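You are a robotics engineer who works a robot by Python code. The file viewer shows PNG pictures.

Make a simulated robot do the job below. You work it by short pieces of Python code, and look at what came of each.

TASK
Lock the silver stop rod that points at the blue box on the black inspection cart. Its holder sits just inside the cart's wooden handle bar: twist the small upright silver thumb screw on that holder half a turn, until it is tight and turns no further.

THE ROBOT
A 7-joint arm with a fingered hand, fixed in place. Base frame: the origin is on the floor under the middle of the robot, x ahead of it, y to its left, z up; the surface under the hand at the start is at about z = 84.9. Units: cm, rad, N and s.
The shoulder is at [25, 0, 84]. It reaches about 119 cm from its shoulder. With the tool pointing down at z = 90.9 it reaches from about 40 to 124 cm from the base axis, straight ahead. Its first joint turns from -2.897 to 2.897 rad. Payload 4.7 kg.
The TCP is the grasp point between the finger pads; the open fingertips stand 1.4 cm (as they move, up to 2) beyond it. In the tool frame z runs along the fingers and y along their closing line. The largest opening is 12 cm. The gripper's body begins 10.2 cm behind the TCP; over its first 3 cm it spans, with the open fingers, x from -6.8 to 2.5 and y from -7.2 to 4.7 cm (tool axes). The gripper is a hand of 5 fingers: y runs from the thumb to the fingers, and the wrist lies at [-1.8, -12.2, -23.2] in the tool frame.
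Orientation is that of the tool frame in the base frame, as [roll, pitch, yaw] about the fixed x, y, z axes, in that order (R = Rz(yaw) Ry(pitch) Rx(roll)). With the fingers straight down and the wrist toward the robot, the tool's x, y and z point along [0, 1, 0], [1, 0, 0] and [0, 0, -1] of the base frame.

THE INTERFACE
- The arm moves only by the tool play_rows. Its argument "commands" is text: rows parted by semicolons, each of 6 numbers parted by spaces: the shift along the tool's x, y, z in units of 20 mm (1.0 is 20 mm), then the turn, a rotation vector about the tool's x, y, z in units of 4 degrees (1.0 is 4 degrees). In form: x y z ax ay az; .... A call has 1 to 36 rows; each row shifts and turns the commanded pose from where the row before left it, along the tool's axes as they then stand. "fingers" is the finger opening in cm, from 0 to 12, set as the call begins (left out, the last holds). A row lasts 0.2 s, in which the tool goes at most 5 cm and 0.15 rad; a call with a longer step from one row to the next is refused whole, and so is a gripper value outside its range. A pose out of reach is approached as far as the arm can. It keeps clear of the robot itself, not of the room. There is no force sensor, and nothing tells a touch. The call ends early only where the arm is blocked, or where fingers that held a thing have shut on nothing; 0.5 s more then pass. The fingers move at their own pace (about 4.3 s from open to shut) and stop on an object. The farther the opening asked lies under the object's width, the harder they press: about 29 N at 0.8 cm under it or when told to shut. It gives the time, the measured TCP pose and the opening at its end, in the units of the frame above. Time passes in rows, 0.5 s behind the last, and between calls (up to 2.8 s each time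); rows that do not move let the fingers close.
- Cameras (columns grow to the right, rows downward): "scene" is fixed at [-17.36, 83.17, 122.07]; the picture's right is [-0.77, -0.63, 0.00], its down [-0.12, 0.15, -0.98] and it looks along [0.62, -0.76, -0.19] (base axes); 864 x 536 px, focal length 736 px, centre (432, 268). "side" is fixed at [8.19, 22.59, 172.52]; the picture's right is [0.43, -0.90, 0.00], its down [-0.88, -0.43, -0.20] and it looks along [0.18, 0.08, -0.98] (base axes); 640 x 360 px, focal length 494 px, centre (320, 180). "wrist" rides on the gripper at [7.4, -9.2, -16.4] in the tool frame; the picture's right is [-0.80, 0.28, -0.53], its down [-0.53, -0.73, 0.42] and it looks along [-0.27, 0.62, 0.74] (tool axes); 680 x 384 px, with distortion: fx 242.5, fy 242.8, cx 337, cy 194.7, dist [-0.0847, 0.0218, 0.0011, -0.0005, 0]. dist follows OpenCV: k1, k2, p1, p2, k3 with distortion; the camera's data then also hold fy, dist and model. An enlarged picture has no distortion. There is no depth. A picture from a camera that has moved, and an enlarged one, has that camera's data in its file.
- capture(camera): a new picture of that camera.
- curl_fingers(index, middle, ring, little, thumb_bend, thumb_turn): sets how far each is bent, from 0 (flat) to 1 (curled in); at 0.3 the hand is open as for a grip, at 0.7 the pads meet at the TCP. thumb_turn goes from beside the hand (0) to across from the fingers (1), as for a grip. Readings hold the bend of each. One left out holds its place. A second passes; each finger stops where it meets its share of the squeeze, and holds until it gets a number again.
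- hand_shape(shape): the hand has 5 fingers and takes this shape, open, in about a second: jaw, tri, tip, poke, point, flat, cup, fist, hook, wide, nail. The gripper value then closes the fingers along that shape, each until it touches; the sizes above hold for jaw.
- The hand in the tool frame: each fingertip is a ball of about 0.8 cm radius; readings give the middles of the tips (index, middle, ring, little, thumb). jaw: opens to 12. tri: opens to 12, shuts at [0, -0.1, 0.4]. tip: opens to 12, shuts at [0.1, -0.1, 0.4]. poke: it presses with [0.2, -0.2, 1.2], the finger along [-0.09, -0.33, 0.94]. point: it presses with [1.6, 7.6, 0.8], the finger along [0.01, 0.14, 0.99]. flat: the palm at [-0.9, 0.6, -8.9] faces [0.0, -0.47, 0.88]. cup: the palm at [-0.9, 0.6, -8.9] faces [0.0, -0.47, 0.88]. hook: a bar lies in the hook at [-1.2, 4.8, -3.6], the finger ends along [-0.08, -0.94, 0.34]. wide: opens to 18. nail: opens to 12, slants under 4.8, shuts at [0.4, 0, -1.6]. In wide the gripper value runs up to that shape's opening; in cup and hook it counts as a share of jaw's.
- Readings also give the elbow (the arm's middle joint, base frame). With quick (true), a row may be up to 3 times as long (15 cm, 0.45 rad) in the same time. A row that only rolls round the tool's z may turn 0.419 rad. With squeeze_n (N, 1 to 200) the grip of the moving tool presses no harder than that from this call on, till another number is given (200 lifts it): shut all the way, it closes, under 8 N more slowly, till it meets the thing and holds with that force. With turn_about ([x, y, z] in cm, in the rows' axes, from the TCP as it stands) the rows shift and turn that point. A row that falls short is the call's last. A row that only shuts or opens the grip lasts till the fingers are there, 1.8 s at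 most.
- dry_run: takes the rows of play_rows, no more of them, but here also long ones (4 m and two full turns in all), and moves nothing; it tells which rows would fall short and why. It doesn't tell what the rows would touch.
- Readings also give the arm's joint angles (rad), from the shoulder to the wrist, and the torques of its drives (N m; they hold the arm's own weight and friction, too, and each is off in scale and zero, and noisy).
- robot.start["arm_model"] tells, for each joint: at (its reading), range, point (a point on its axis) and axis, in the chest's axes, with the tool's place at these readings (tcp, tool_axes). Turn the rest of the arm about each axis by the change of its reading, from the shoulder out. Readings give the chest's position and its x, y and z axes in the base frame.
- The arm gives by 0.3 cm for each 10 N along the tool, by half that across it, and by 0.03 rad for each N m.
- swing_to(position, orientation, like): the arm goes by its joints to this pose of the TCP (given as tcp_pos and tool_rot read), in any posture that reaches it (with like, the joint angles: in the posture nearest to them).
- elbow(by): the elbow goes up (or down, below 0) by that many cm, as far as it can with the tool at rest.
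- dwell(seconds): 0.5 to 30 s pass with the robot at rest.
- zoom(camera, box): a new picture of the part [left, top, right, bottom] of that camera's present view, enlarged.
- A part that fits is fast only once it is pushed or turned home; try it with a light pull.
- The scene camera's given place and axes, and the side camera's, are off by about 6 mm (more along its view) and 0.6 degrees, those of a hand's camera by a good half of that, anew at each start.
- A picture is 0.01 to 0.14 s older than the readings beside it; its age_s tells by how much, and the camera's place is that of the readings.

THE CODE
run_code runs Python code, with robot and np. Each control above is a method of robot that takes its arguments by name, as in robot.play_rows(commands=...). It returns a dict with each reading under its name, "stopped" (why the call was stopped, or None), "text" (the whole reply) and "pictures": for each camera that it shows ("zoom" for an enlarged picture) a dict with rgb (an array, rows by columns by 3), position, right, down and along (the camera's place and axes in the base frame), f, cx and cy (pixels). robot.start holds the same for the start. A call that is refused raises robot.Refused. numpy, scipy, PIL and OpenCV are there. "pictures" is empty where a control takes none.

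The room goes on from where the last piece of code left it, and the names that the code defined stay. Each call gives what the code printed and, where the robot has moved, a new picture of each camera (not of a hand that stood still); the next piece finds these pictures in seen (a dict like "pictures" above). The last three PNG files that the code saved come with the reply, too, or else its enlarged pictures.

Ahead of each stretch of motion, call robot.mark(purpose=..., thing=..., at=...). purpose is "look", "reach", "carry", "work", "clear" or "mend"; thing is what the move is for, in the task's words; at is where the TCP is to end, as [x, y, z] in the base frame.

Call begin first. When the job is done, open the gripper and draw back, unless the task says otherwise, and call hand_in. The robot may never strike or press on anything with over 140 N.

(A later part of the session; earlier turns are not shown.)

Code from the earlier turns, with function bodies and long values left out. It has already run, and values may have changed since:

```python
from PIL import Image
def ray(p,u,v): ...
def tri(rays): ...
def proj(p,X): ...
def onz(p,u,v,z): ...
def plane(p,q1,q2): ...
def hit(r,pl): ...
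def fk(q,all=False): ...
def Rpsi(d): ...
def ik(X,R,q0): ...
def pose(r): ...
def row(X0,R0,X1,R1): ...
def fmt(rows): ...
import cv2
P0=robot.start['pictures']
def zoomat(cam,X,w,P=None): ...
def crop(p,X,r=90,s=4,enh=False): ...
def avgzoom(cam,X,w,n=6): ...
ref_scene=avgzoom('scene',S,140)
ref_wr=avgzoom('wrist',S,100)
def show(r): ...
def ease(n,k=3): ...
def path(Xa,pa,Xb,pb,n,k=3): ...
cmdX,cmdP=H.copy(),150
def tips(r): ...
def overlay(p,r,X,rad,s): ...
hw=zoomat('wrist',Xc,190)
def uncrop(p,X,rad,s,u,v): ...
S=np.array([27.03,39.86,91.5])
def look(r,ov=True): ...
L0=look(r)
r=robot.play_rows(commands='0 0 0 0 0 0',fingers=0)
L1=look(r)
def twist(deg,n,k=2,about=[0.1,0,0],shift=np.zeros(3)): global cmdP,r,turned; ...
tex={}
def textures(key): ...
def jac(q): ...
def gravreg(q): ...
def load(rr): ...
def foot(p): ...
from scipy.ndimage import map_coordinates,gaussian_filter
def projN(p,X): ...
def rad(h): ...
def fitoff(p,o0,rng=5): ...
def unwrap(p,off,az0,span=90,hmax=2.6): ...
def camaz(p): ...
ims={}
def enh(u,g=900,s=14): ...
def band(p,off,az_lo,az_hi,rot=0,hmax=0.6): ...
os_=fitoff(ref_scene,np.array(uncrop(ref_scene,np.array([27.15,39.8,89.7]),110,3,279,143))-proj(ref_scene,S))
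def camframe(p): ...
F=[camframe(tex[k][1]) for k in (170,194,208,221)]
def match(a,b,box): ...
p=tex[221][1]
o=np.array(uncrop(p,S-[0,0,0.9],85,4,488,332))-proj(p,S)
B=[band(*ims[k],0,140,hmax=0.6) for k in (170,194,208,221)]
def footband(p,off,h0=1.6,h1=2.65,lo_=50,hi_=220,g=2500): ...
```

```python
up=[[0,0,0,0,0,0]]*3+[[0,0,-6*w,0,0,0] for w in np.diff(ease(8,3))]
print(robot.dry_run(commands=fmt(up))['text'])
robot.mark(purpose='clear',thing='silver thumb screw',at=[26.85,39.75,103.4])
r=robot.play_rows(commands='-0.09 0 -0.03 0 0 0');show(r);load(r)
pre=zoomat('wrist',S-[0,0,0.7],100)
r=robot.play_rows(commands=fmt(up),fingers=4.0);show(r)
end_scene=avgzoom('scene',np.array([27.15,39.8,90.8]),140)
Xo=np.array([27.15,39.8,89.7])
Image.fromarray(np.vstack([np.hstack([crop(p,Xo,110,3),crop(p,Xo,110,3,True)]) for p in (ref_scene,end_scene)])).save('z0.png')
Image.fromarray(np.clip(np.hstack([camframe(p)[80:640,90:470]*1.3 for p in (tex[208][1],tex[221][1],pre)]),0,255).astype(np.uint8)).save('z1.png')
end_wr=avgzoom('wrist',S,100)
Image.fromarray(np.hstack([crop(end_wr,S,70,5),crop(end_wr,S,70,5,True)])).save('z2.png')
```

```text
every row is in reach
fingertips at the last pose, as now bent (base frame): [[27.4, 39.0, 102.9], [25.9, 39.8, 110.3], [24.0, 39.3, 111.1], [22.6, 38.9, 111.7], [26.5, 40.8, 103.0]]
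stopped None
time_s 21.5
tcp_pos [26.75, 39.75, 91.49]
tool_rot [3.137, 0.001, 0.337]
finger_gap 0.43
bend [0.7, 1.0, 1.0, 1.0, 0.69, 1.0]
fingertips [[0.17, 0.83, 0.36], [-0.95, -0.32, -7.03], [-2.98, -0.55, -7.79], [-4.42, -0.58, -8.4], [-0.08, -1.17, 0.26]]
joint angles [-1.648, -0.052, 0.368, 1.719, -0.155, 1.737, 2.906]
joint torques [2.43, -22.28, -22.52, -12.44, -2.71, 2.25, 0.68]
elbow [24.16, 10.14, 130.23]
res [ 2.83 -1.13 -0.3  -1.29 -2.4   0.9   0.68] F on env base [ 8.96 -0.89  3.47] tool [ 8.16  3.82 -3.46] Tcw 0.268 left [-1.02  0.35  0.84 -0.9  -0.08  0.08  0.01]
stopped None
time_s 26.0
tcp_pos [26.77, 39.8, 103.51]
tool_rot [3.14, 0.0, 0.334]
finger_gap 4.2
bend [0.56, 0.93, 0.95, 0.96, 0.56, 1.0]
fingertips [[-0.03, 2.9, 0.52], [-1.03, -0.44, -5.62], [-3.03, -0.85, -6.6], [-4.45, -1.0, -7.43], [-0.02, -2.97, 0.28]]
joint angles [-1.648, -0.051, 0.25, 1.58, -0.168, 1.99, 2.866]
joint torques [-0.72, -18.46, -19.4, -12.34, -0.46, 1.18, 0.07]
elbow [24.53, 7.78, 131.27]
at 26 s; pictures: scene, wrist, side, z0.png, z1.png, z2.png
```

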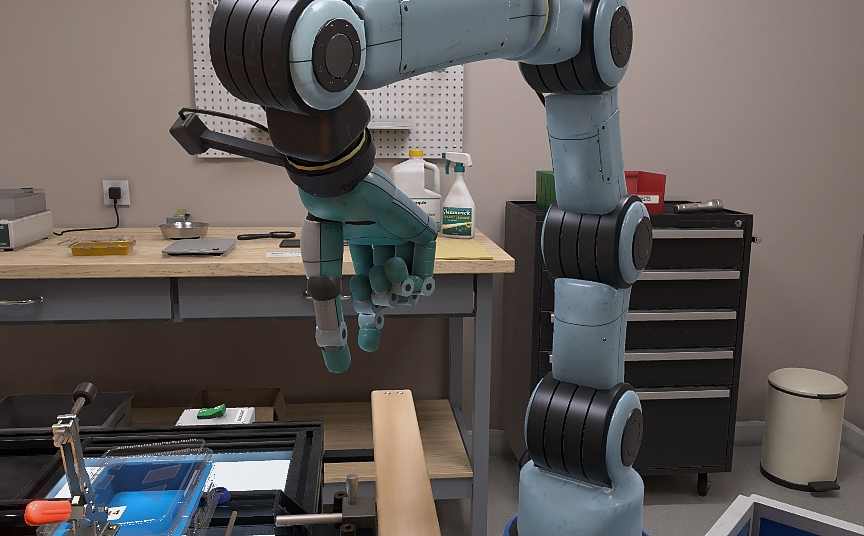

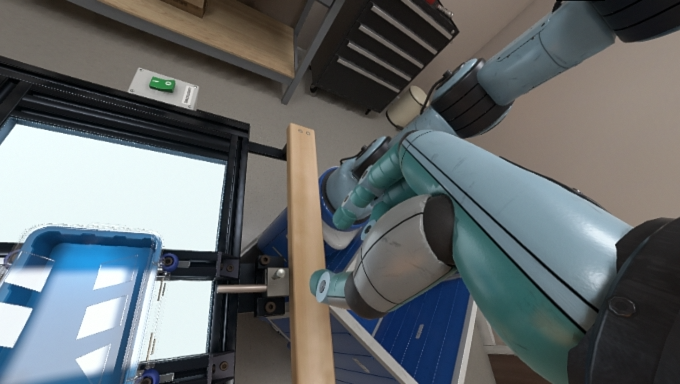

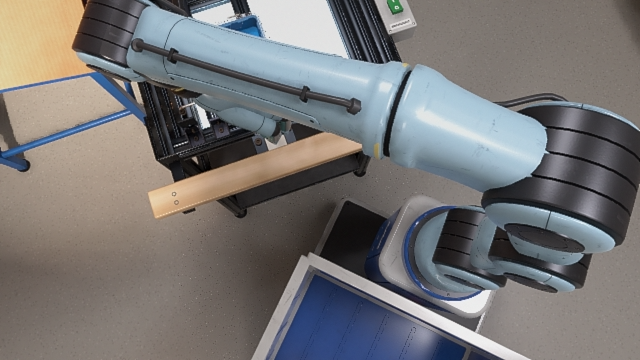

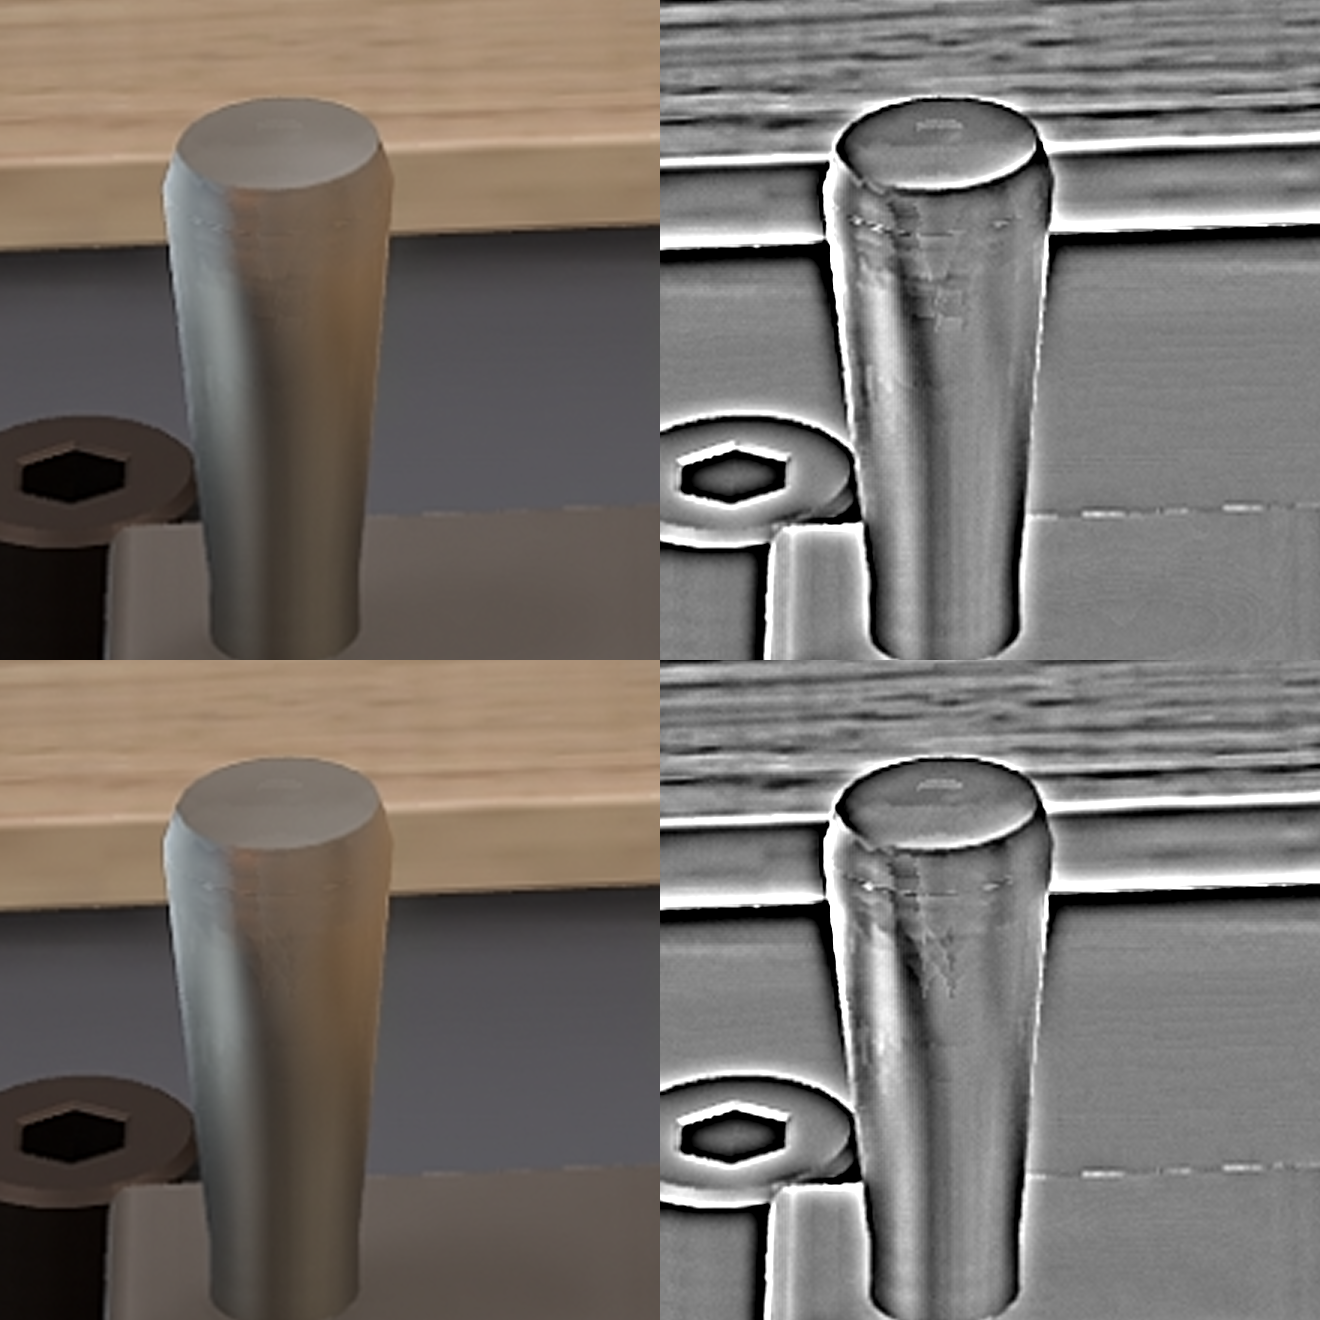

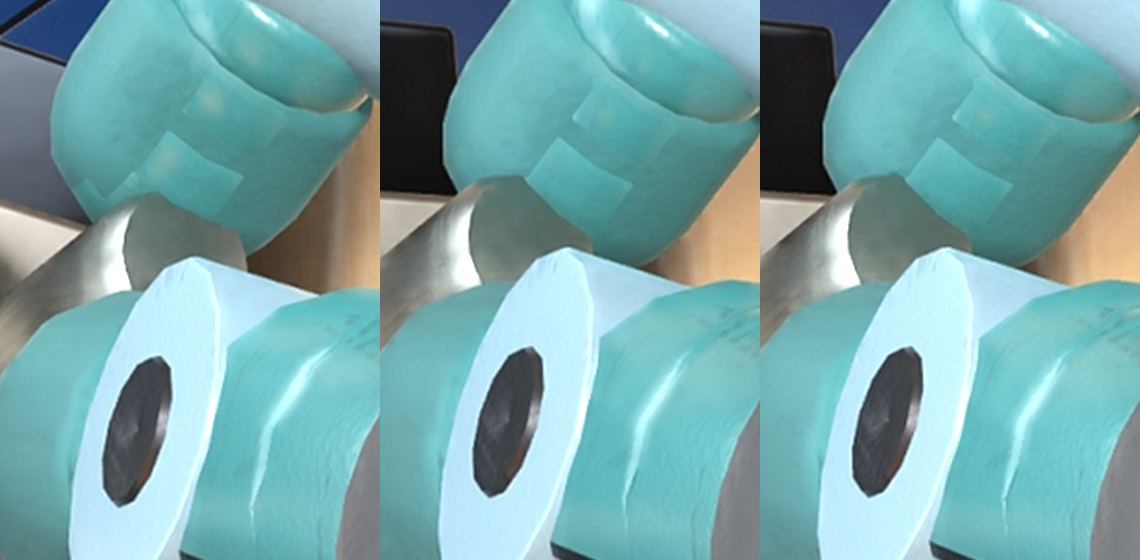

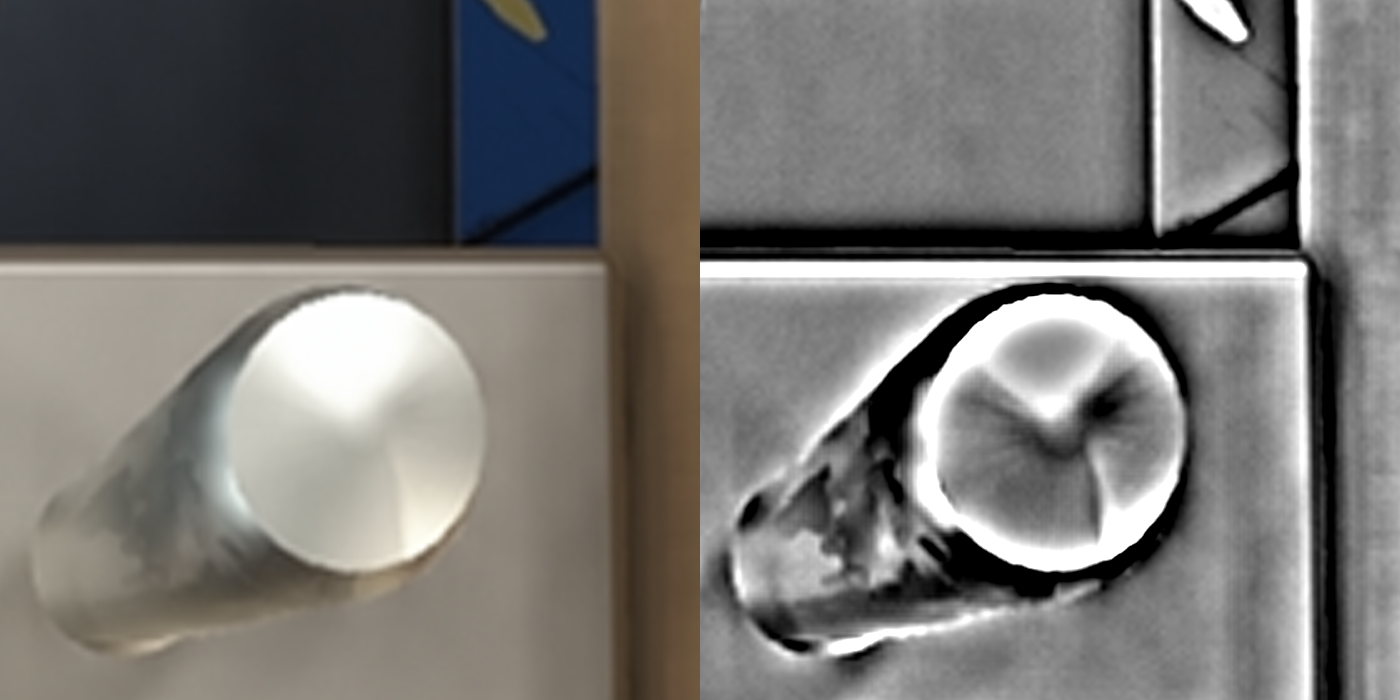

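```python
def rimprof(p,off,a0,a1):
    az=np.arange(a0,a1,0.5);rr=np.arange(0.44,0.56,0.002)
    A,Rr=np.meshgrid(np.radians(az),rr)
    uv=projN(p,S+np.stack([Rr*np.cos(A),Rr*np.sin(A),0*A],-1))+off
    im=np.stack([map_coordinates(p['rgb'][...,k].astype(float),[uv[...,1],uv[...,0]],order=3) for k in range(3)],-1)
    g=np.linalg.norm(np.gradient(im,axis=0),axis=2)
    w=np.clip(g-0.4*g.max(0),0,None);e=(w*rr[:,None]).sum(0)/w.sum(0)
    from scipy.ndimage import gaussian_filter1d
    d=np.clip(e-gaussian_filter1d(e,16),-0.006,0.006)
    return az,d
oe=fitoff(end_wr,np.array(uncrop(end_wr,S,70,5,357,433))-proj(end_wr,S))
ohw=fitoff(hw,np.array(uncrop(hw,np.array([27.15,39.8,93.0]),180,3,460,567))-proj(hw,S))
sets={'scene0':(ref_scene,os_,-120,30),'sceneE':(end_scene,os_,-120,30),'hover':(hw,ohw,0,360),'w0':(*ims[0],0,360),'w194':(*ims[194],25,88),'w208':(*ims[208],20,78),'w221':(*ims[221],10,72),'wE':(end_wr,oe,0,360)}
canvas=np.full((len(sets)*120,1500,3),255,np.uint8)
for i,(k,(p,o,a0,a1)) in enumerate(sets.items()):
    az,d=rimprof(p,o,a0,a1);Ns=np.arange(12,70)
    c=np.array([np.mean(d*np.exp(-1j*N*np.radians(az))) for N in Ns])
    top=np.argsort(-abs(c))[:4];print(k,[(int(Ns[j]),round(abs(c[j])*1e4,1),round(float(-np.degrees(np.angle(c[j]))/Ns[j]),1)) for j in top])
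    cv2.polylines(canvas,[np.c_[(az-min(a0,0))*4,i*120+60-d*9000].astype(np.int32)],False,(0,0,0));cv2.putText(canvas,k,(1400,i*120+20),0,0.6,(255,0,0))
Image.fromarray(canvas).save('z0.png')
```

```text
scene0 [(23, np.float64(9.5), -0.1), (24, np.float64(9.4), -1.6), (15, np.float64(8.7), 11.7), (14, np.float64(7.9), -9.8)]
sceneE [(24, np.float64(10.8), -6.6), (25, np.float64(9.1), 6.6), (23, np.float64(7.6), -5.2), (15, np.float64(5.5), 11.4)]
hover [(16, np.float64(8.6), -7.8), (12, np.float64(7.9), -2.7), (15, np.float64(6.5), 2.7), (28, np.float64(5.8), -4.7)]
w0 [(25, np.float64(8.4), -7.0), (15, np.float64(6.0), 11.7), (14, np.float64(5.7), 9.0), (19, np.float64(5.0), -5.5)]
w194 [(26, np.float64(8.5), -1.2), (25, np.float64(7.9), -3.4), (27, np.float64(7.9), 0.7), (12, np.float64(6.4), -1.8)]
w208 [(26, np.float64(10.4), -4.9), (25, np.float64(10.4), -6.9), (27, np.float64(9.6), -3.1), (24, np.float64(9.5), 5.9)]
w221 [(23, np.float64(6.9), 5.3), (24, np.float64(6.8), 6.5), (22, np.float64(6.6), 4.0), (25, np.float64(6.1), -6.7)]
wE [(15, np.float64(7.6), 9.1), (14, np.float64(7.3), 6.4), (24, np.float64(6.5), -5.9), (13, np.float64(5.5), 2.5)]
at 26 s; pictures: z0.png
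```

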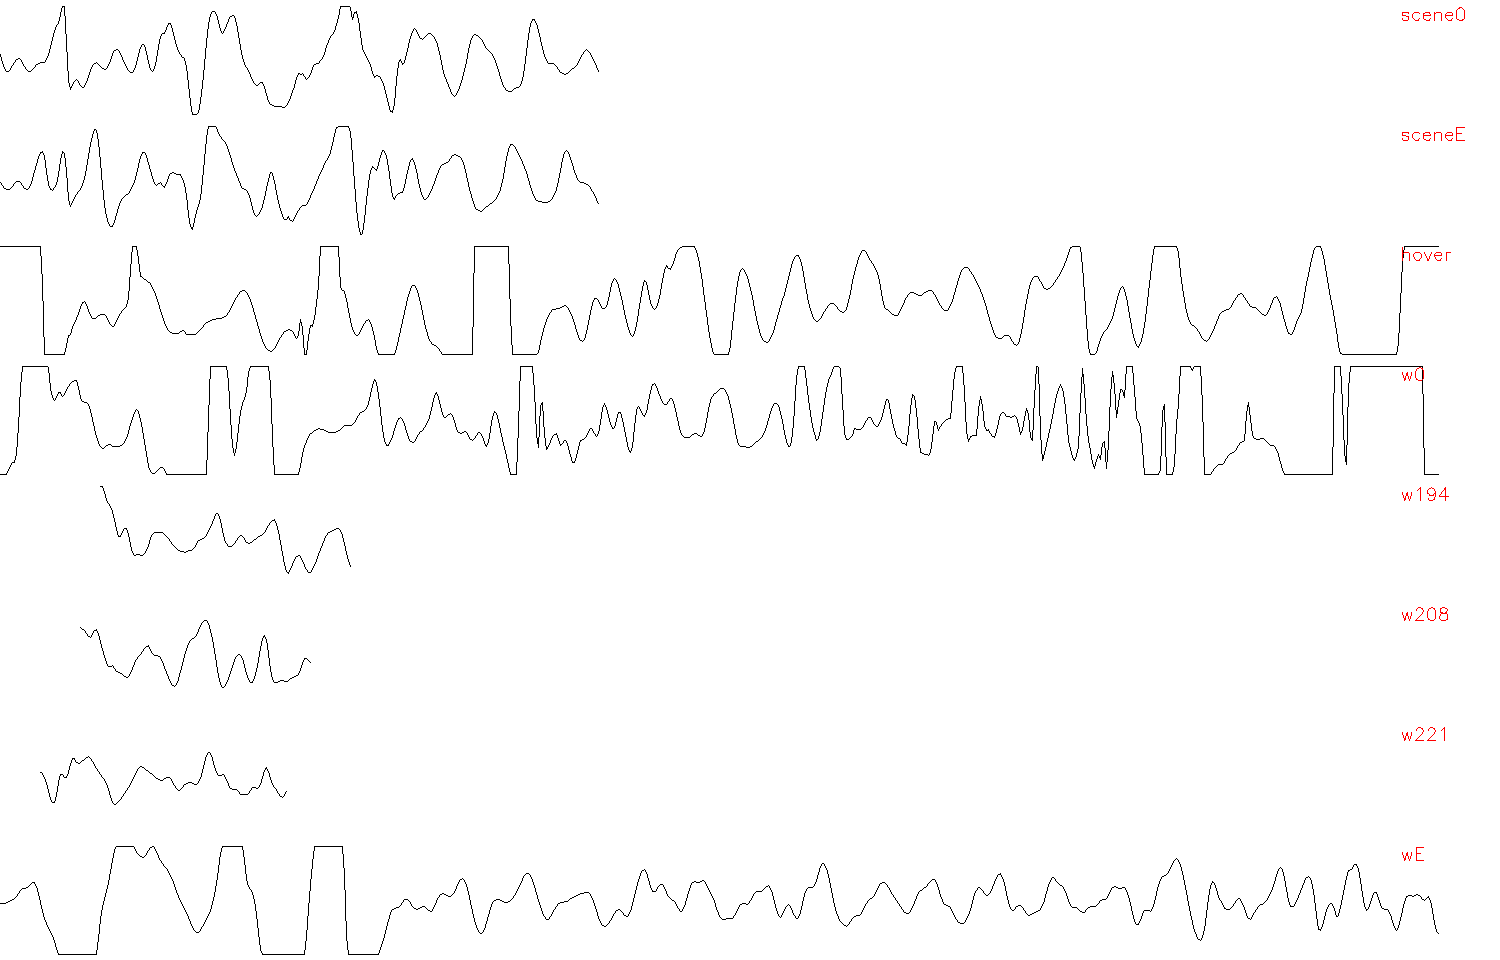

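```python
def phase(p,o,a0,a1):
    az,d=rimprof(p,o,a0-10,a1+10);k=(az>=a0)&(az<a1);az,d=az[k],d[k]
    A=np.c_[np.cos(24*np.radians(az)),np.sin(24*np.radians(az)),np.ones_like(az),az-az.mean(),(az-az.mean())**2]
    c=np.linalg.lstsq(A,d,rcond=None)[0];return round(float(np.degrees(np.arctan2(c[1],c[0]))/24%15),1),round(float(np.hypot(c[0],c[1])*1e4),1)
o0=fitoff(ref_wr,np.array(uncrop(ref_wr,np.array([27.15,39.8,90.8]),55,6,394,418))-proj(ref_wr,S))
print('start wrist',phase(ref_wr,o0,0,360),'start scene',phase(ref_scene,os_,-120,30))
print('90 wrist',phase(*ims[90],140,185),'90 scene',phase(tex[90][0],os_,-60,0))
print('170',phase(*ims[170],45,75),phase(*ims[170],55,100))
print('194',phase(*ims[194],35,80));print('208',phase(*ims[208],28,73));print('221',phase(*ims[221],22,67))
print('eased',phase(pre,fitoff(pre,ims[221][1]),22,67))
print('end wrist',phase(end_wr,oe,105,345),phase(end_wr,oe,0,360),'end scene',phase(end_scene,os_,-120,30))
for dx in (0.7,-1.1,1.9):
    p=zoomat('wrist',S+[dx,dx/2,0],113+int(abs(dx)*3));o=fitoff(p,oe);print(' end wrist',phase(p,o,105,345))
now=robot.capture(camera='scene')['pictures']['scene']['rgb']
Image.fromarray(np.vstack([P0['scene']['rgb'][360:,:480],now[360:,:480]])).resize((1200,880)).save('z0.png')
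```

```text
start wrist (0.3, 10.2) start scene (13.4, 18.7)
90 wrist (4.5, 12.9) 90 scene (10.0, 37.8)
170 (1.2, 13.8) (0.2, 18.7)
194 (8.0, 12.5)
208 (5.5, 17.4)
221 (7.4, 15.8)
eased (6.9, 16.7)
end wrist (8.9, 15.5) (9.1, 13.3) end scene (8.4, 21.7)
 end wrist (9.1, 15.6)
 end wrist (9.1, 7.7)
 end wrist (8.7, 5.8)
at 26 s; pictures: z0.png
```

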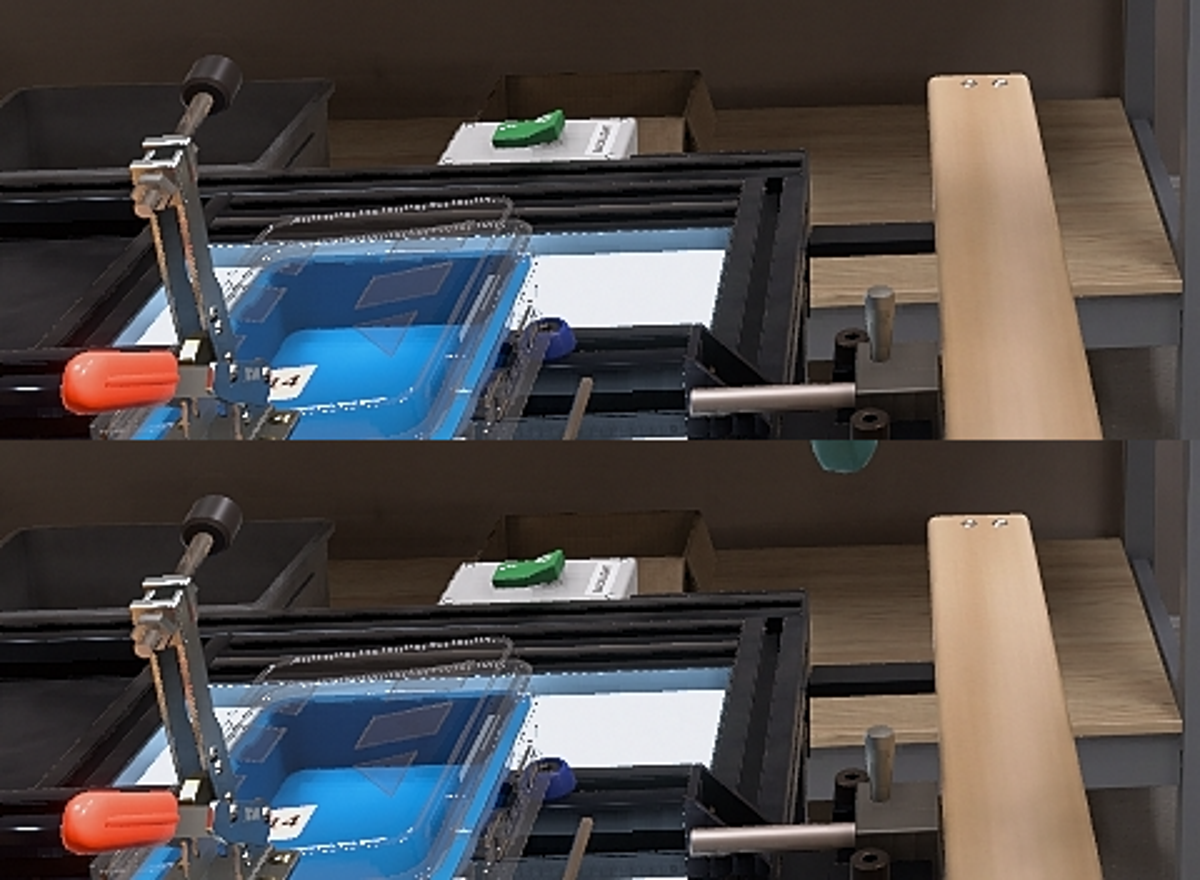

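```python
Xm,Rm=pose(r);Xf=fk(r['joint angles'])[0];print(Xm,Xf)
d=((np.array([27.10,39.89,91.3])-Xm)+(np.array([27.12,39.88,91.4])-Xf))/2;print(d)
rows=path(Xm,cmdP,Xm+d,-44,10,3)
print(robot.dry_run(commands=fmt(rows))['text'])
robot.mark(purpose='mend',thing='silver thumb screw',at=[27.1,39.9,91.3])
r=robot.play_rows(commands=fmt(rows),fingers=2.3);cmdP=-44;show(r);print(fk(r['joint angles'])[0]);load(r);r_free=r
g2=zoomat('wrist',S-[0,0,0.7],114)
gs=zoomat('scene',S-[0,0,0.7],144)
Image.fromarray(np.clip(np.hstack([camframe(p)[20:680,60:500]*1.3 for p in (L0[1],g2,tex[194][1])]),0,255).astype(np.uint8)).save('z0.png')
Image.fromarray(crop(gs,S-[0,0,1.2],200,2)).save('z1.png')
```

```text
[ 26.77  39.8  103.51] [ 26.86  39.68 103.42]
[  0.3    0.14 -12.12]
every row is in reach
fingertips at the last pose, as now bent (base frame): [[29.2, 37.9, 90.8], [26.1, 39.5, 96.9], [24.4, 38.3, 97.9], [23.4, 37.4, 98.7], [25.0, 42.0, 91.0]]
stopped None
time_s 28.3
tcp_pos [27.16, 39.93, 91.24]
tool_rot [-3.141, 0.002, 0.797]
finger_gap 2.22
bend [0.62, 0.93, 0.95, 0.96, 0.63, 1.0]
fingertips [[-0.06, 1.94, 0.48], [-1.04, -0.46, -5.62], [-2.94, -0.85, -6.62], [-4.34, -0.99, -7.36], [0.01, -2.08, 0.37]]
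joint angles [-1.735, -0.119, 0.382, 1.787, -0.363, 1.635, 2.587]
joint torques [-0.8, -16.77, -19.18, -11.34, -0.88, 1.0, 0.08]
elbow [23.67, 7.47, 130.8]
[27.23 39.86 91.24]
res [-0.4   2.02  2.05 -0.06 -0.16 -0.18  0.08] F on env base [ 1.36  0.34 -3.16] tool [1.2  0.74 3.15] Tcw 0.058 left [-1.    0.78  0.74 -1.01 -0.08  0.12  0.01]
at 28 s; pictures: scene, wrist, side, z0.png, z1.png
```

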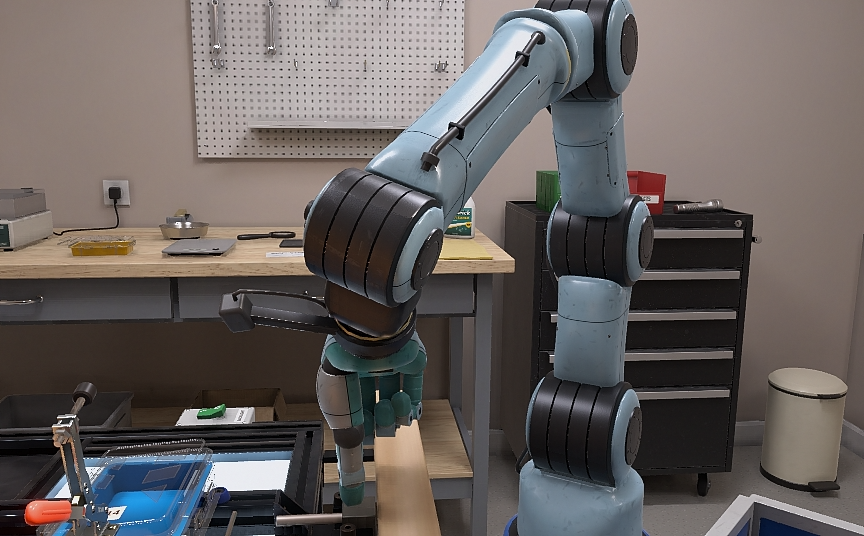

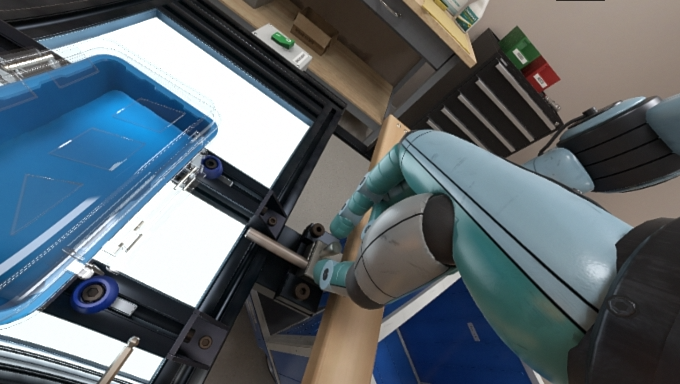

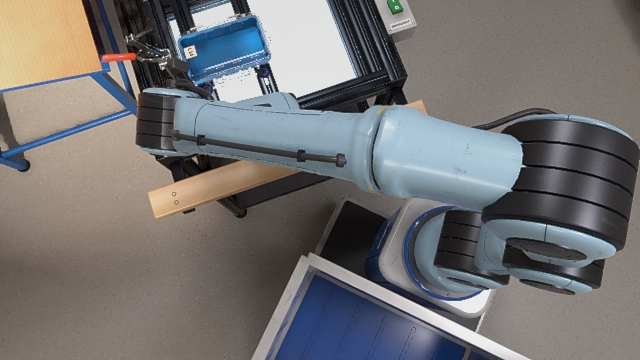

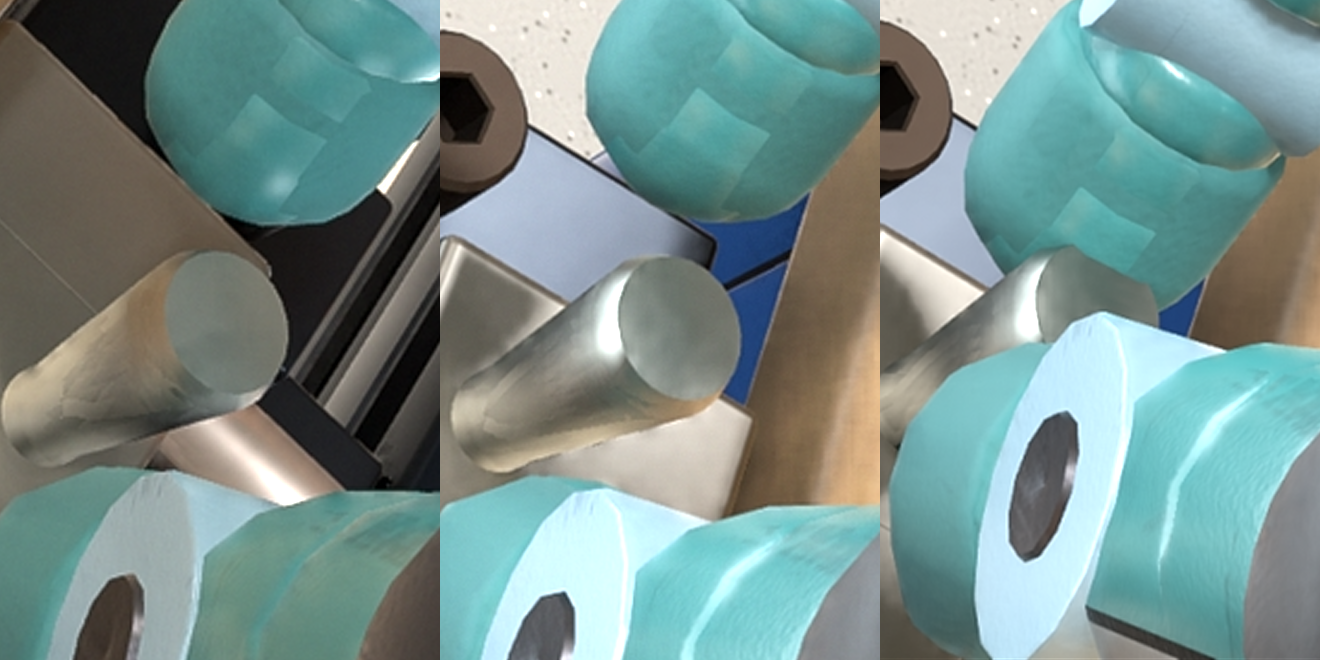

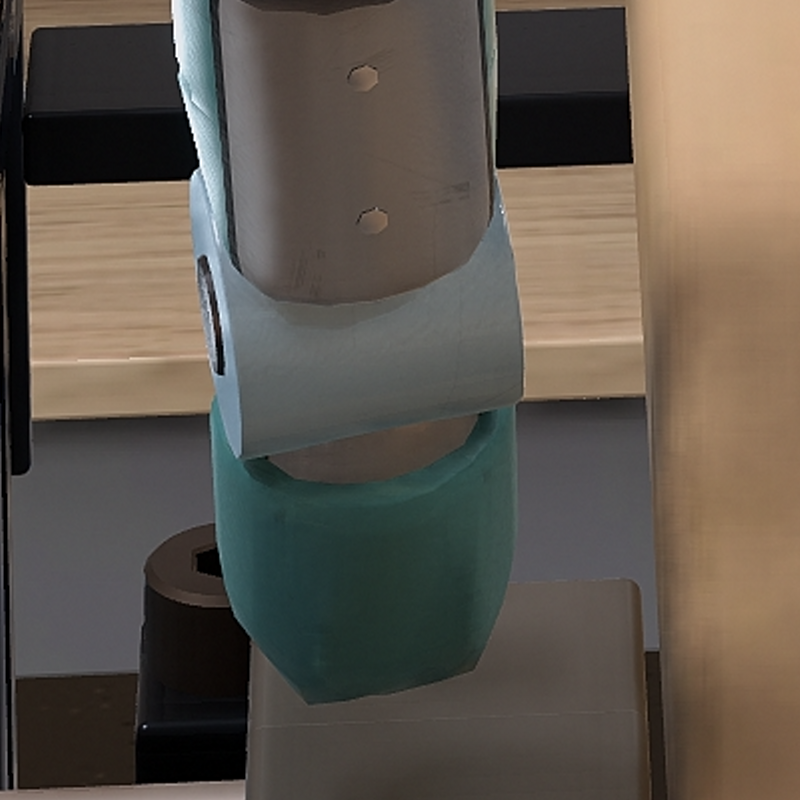

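```python
def topoff(p,c):  # c: top centre in camframe[20:680,60:500] pixels
    x=-0.10+(c[0]+60)*0.18/539;y=0.10+(c[1]+20)*0.24/719
    return fitoff(p,np.array([p['cx']+p['f']*x,p['cy']+p['f']*y])-proj(p,S),rng=6)
def multi(c,a0,a1,n=5):
    out=[];ps=[]
    for i in range(n):
        p=zoomat('wrist',S+[0.37*i-0.7,0.23*i-0.5,-0.5],114+i);o=topoff(p,c);out.append(phase(p,o,a0,a1));ps.append((p,o))
    z=np.mean([a*np.exp(1j*np.radians(24*ph)) for ph,a in out]);print(out,'mean',round(np.degrees(np.angle(z))/24%15,1),round(abs(z),1));return ps
Pa=multi((240,328),120,360);print([phase(p,o,30,75) for p,o in Pa])
robot.mark(purpose='mend',thing='silver thumb screw',at=[27.1,39.9,91.3])
r=robot.play_rows(commands='0 0 0 0 0 0',fingers=0);show(r);load(r)
Pb=multi((238,328),30,75)
robot.mark(purpose='work',thing='silver thumb screw',at=[27.1,39.9,91.3])
twist(21,6,about=[0.03,0,0]);load(r)
Pc=multi((235,328),20,65)
Image.fromarray(np.clip(np.hstack([camframe(p)[20:680,60:500]*1.3 for p in (Pb[0][0],Pc[0][0],tex[208][1])]),0,255).astype(np.uint8)).save('z0.png')
for P_ in (Pb,Pc):
    f=camframe(P_[0][0]);print('thumb',match(F[0],f,(160,410,260,580)),'index',match(F[0],f,(230,195,345,260)))
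```

```text
[(8.0, 14.1), (9.4, 16.7), (9.0, 15.5), (9.2, 17.5), (9.0, 20.9)] mean 9.0 16.6
[(9.1, 18.2), (7.8, 21.5), (11.3, 17.7), (8.5, 17.9), (10.2, 12.0)]
stopped None
time_s 30.1
tcp_pos [27.14, 39.97, 91.26]
tool_rot [-3.141, 0.001, 0.797]
finger_gap 0.46
bend [0.69, 0.98, 1.0, 1.0, 0.69, 1.0]
fingertips [[0.2, 1.04, 0.4], [-1.02, -0.41, -6.57], [-2.85, -0.79, -7.39], [-4.32, -0.88, -8.05], [0.01, -1.02, 0.32]]
joint angles [-1.737, -0.119, 0.382, 1.787, -0.363, 1.634, 2.588]
joint torques [0.11, -17.98, -19.67, -10.85, -0.98, 1.84, 0.02]
elbow [23.28, 7.37, 130.61]
res [ 0.51  0.82  1.56  0.43 -0.26  0.66  0.02] F on env base [ 2.09 -2.35 -1.1 ] tool [-0.22  3.14  1.1 ] Tcw -0.007 left [-0.37  0.57  0.64 -0.97 -0.03  0.09  0.  ]
[(9.9, 39.4), (11.1, 41.5), (11.1, 40.2), (11.6, 45.0), (12.5, 38.7)] mean 11.2 38.6
stopped None
time_s 31.8
tcp_pos [27.12, 40.0, 91.16]
tool_rot [3.141, -0.005, 0.434]
finger_gap 0.39
bend [0.69, 1.0, 1.0, 1.0, 0.69, 1.0]
fingertips [[0.14, 0.93, 0.36], [-1.01, -0.36, -6.97], [-2.98, -0.52, -7.79], [-4.44, -0.58, -8.41], [-0.29, -1.16, 0.35]]
joint angles [-1.663, -0.063, 0.377, 1.728, -0.209, 1.714, 2.838]
joint torques [0.0, -19.93, -20.39, -10.27, -0.25, 2.66, 0.03]
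elbow [24.09, 9.86, 130.24]
psi -65.13380147338178 cmd -65 mid [27.01 40.07 90.8 ] fk [27.31 39.9  91.15]
res [0.4  0.95 1.78 0.88 0.17 1.34 0.03] F on env base [ 0.59 -5.24 -0.67] tool [-1.67  5.    0.66] Tcw 0.048 left [-0.01  1.04  0.58 -1.4  -0.    0.13 -0.  ]
[(13.3, 24.9), (0.4, 24.7), (0.0, 16.3), (0.6, 23.0), (1.8, 13.5)] mean 0.1 18.3
thumb (2, 12) index (4, 7)
thumb (30, 30) index (1, 12)
at 32 s; pictures: scene, wrist, side, z0.png
```

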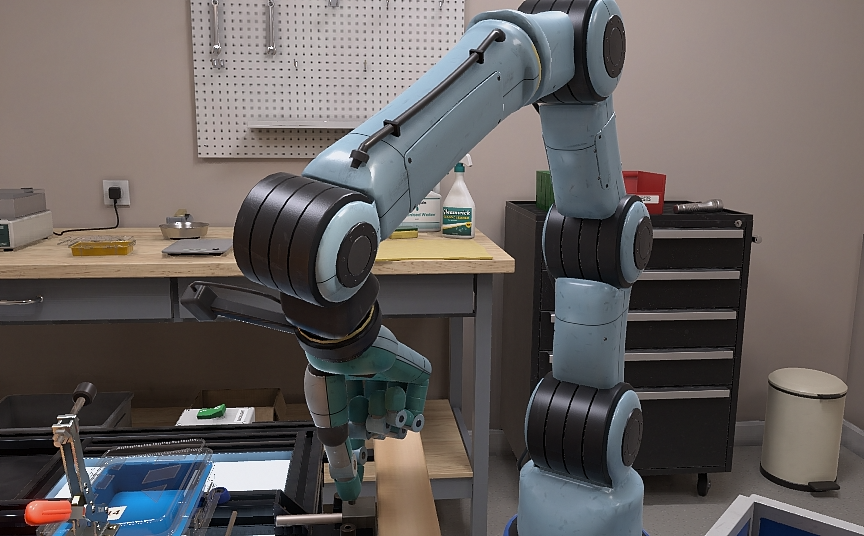

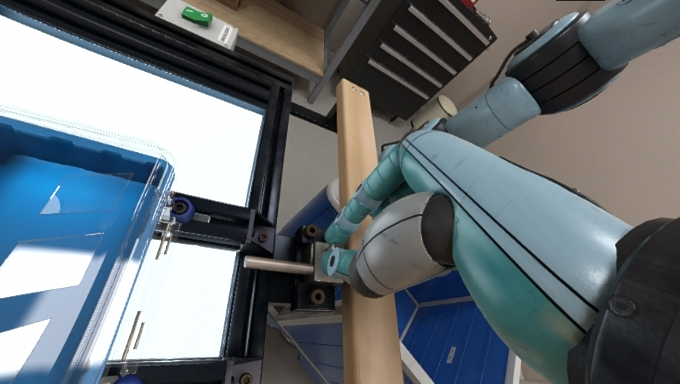

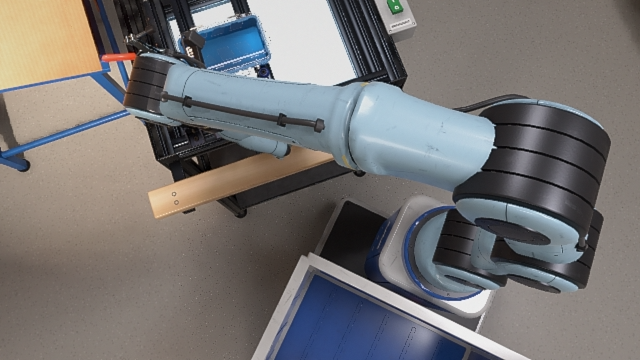

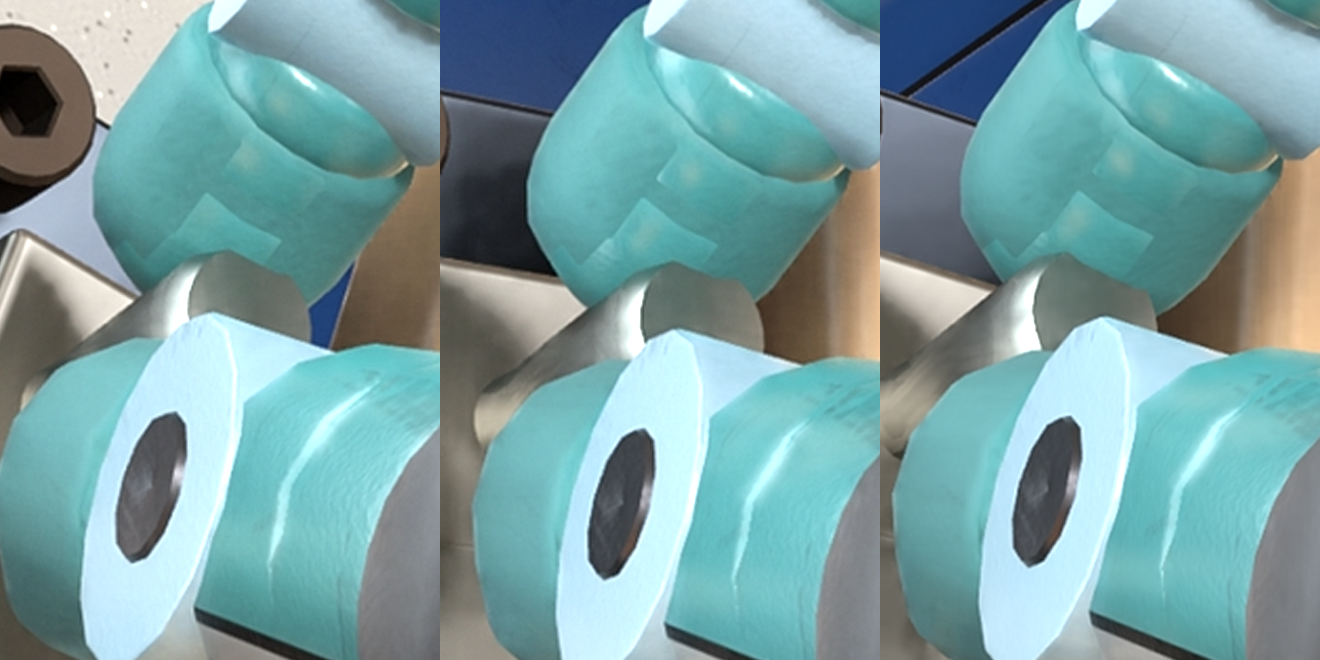

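```python
for P_,c,a in ((Pb,(250,327),(30,75)),(Pc,(262,338),(20,65))):
    out=[phase(p,topoff(p,c),*a) for p,_ in P_]
    z=np.mean([a_*np.exp(1j*np.radians(24*ph)) for ph,a_ in out]);print(out,round(np.degrees(np.angle(z))/24%15,1))
print([phase(p,topoff(p,(262,338)),200,245) for p,_ in Pc])
p=Pc[0][0];o=topoff(p,(262,338));im=crop(p,S,80,6).copy();c=proj(p,S)
for a in range(0,360,15):
    uv=(projN(p,S+0.5*np.array([np.cos(np.radians(a)),np.sin(np.radians(a)),0]))+o-c+80)*6
    cv2.circle(im,tuple(int(v) for v in uv),2,(255,0,0),-1)
    if a%45==0: cv2.putText(im,str(a),tuple(int(v) for v in uv),0,0.4,(255,255,0))
Image.fromarray(im).save('z0.png')
```

```text
[(13.7, 12.0), (7.3, 4.1), (11.9, 5.0), (14.5, 4.3), (13.9, 1.6)] 13.2
[(5.1, 20.7), (4.7, 22.4), (7.1, 16.0), (4.1, 9.2), (6.0, 20.5)] 5.5
[(6.2, 10.1), (12.3, 10.4), (6.1, 10.7), (8.7, 19.4), (6.0, 10.8)]
at 32 s; pictures: z0.png
```

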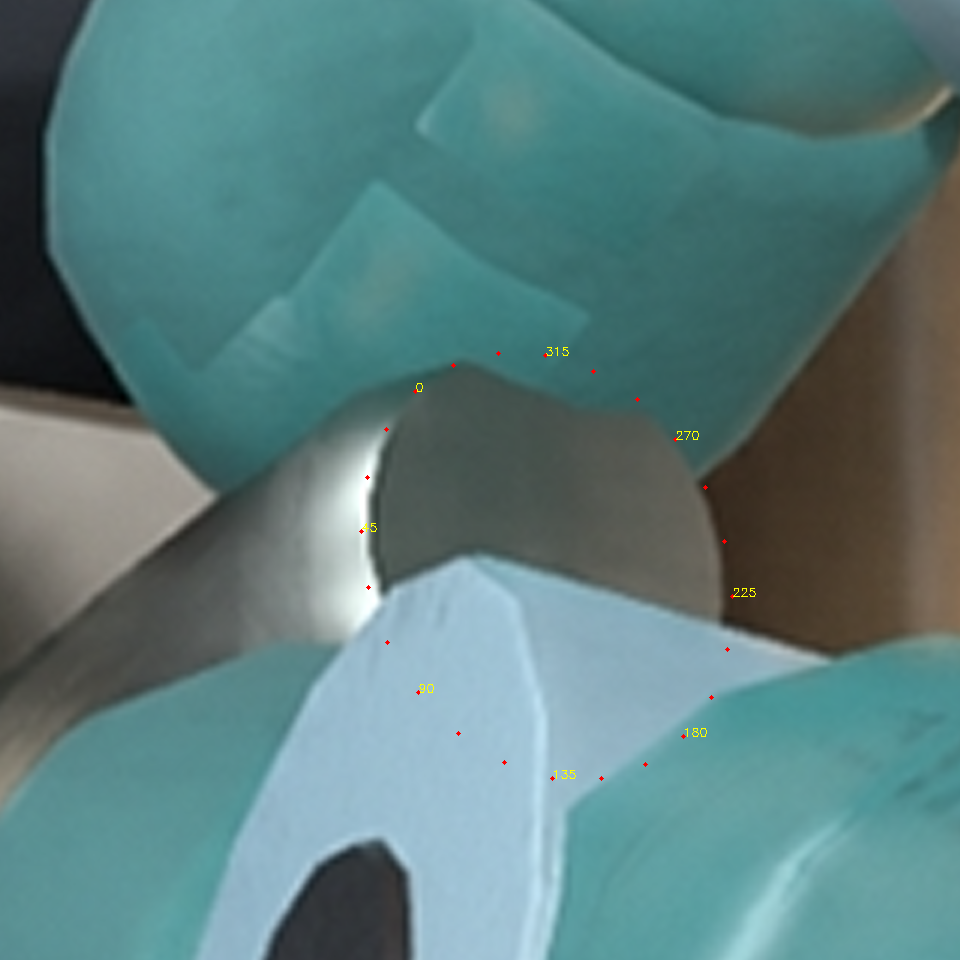

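```python
up=[[0,0,0,0,0,0]]+[[0,0,-6*w,0,0,0] for w in np.diff(ease(8,3))]
print(robot.dry_run(commands=fmt(up))['text'])
robot.mark(purpose='clear',thing='silver thumb screw',at=[27.1,40.0,103.2])
r=robot.play_rows(commands=fmt(up),fingers=4.0);show(r)
e2=avgzoom('scene',np.array([27.15,39.8,90.8]),140);print('scene',phase(e2,os_,-120,30))
out=[]
for i in range(6):
    p=zoomat('wrist',S+[0.37*i-0.7,0.23*i-0.5,0],114+i);o=fitoff(p,oe,rng=12);out.append(phase(p,o,105,345))
print(out,o)
Image.fromarray(crop(p,S,70,5)).save('z0.png')
now=robot.capture(camera='scene')['pictures']['scene']['rgb']
Image.fromarray(np.vstack([P0['scene']['rgb'][360:,:480],now[360:,:480]])).resize((1200,880)).save('z1.png')
```

```text
every row is in reach
fingertips at the last pose, as now bent (base frame): [[27.7, 39.2, 102.9], [26.1, 39.7, 110.3], [24.2, 39.1, 111.1], [22.9, 38.6, 111.7], [26.4, 40.8, 103.0]]
stopped None
time_s 35.2
tcp_pos [27.22, 39.98, 103.1]
tool_rot [3.141, -0.003, 0.434]
finger_gap 4.14
bend [0.56, 0.93, 0.95, 0.96, 0.57, 1.0]
fingertips [[0.01, 2.97, 0.59], [-1.02, -0.49, -5.63], [-2.89, -0.86, -6.58], [-4.27, -0.99, -7.45], [-0.01, -2.91, 0.39]]
joint angles [-1.663, -0.065, 0.257, 1.59, -0.223, 1.967, 2.78]
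joint torques [0.13, -17.77, -19.65, -12.31, -0.68, 1.26, -0.02]
elbow [24.51, 7.16, 131.48]
scene (8.5, 19.3)
[(9.2, 10.7), (8.6, 10.7), (9.0, 18.6), (9.1, 15.4), (10.1, 13.2), (9.1, 19.1)] [ 1.4 10.1]
at 35 s; pictures: scene, wrist, side, z0.png, z1.png
```

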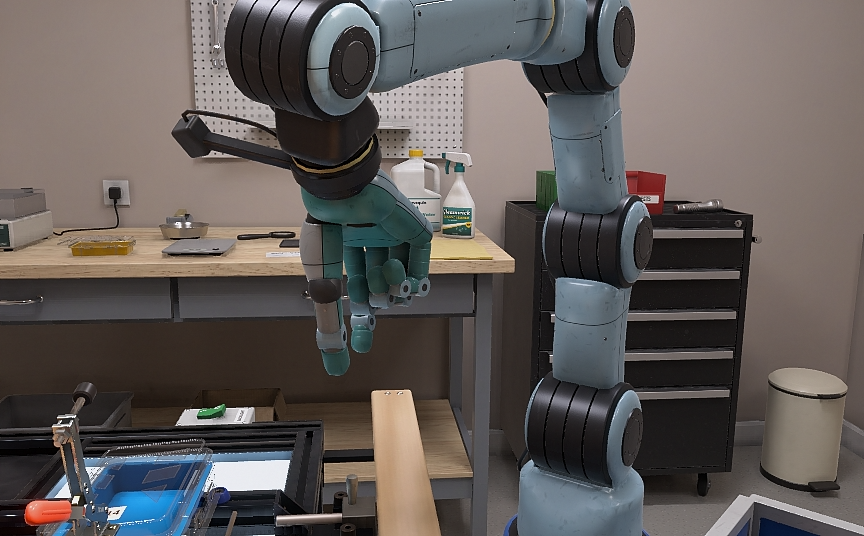

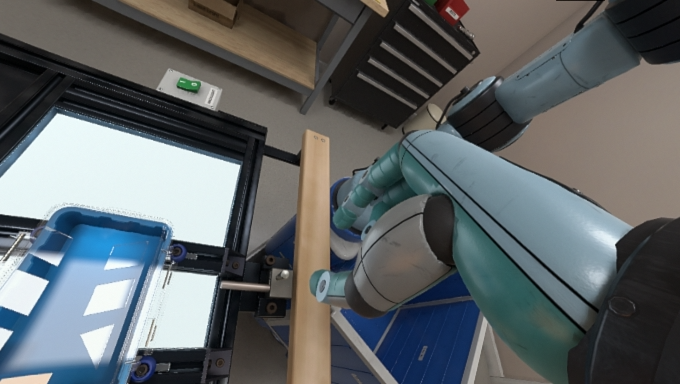

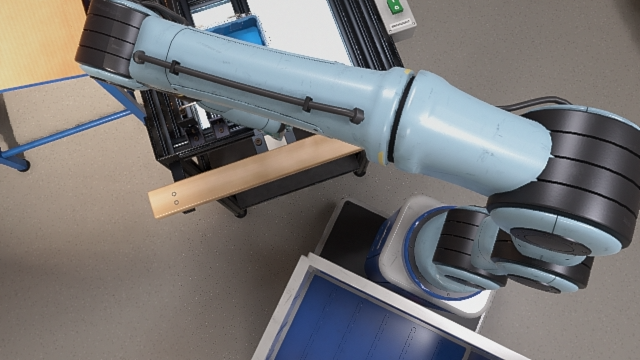

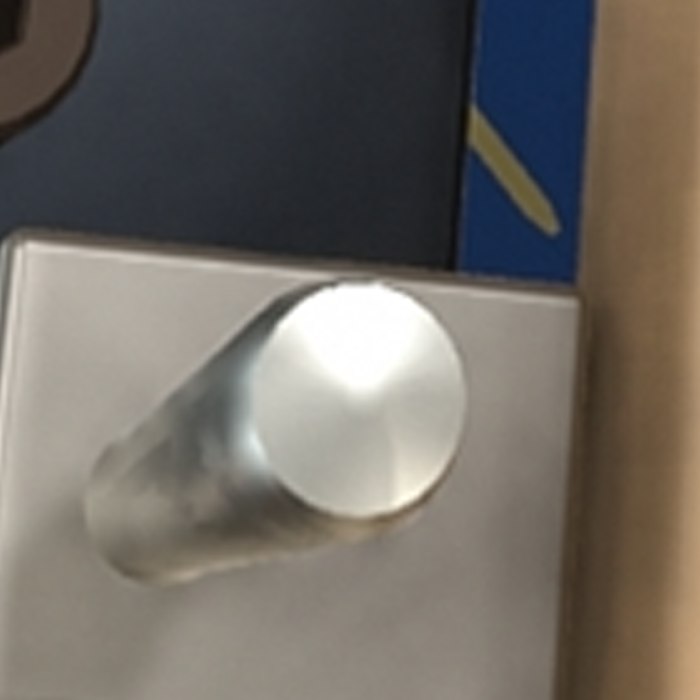

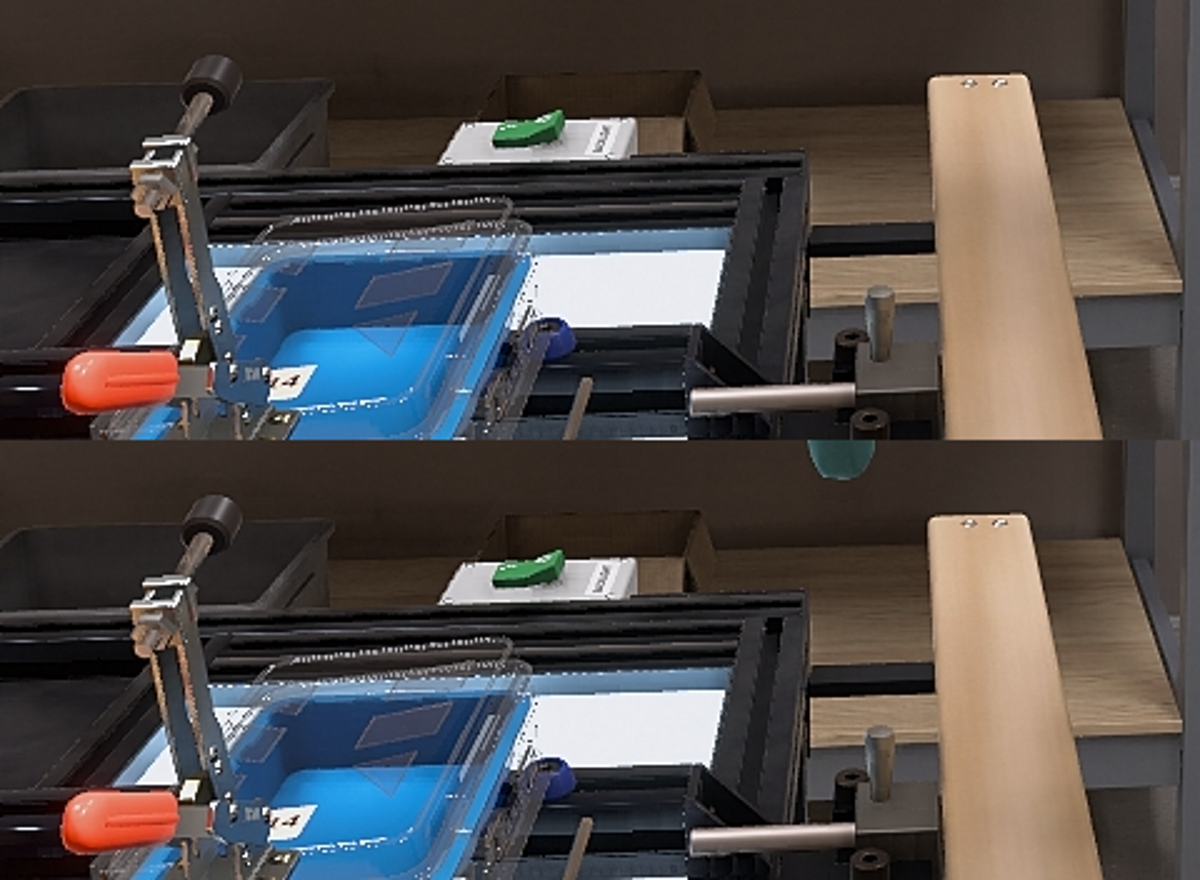

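Request:
hand_in()

```text
Handed in.
```

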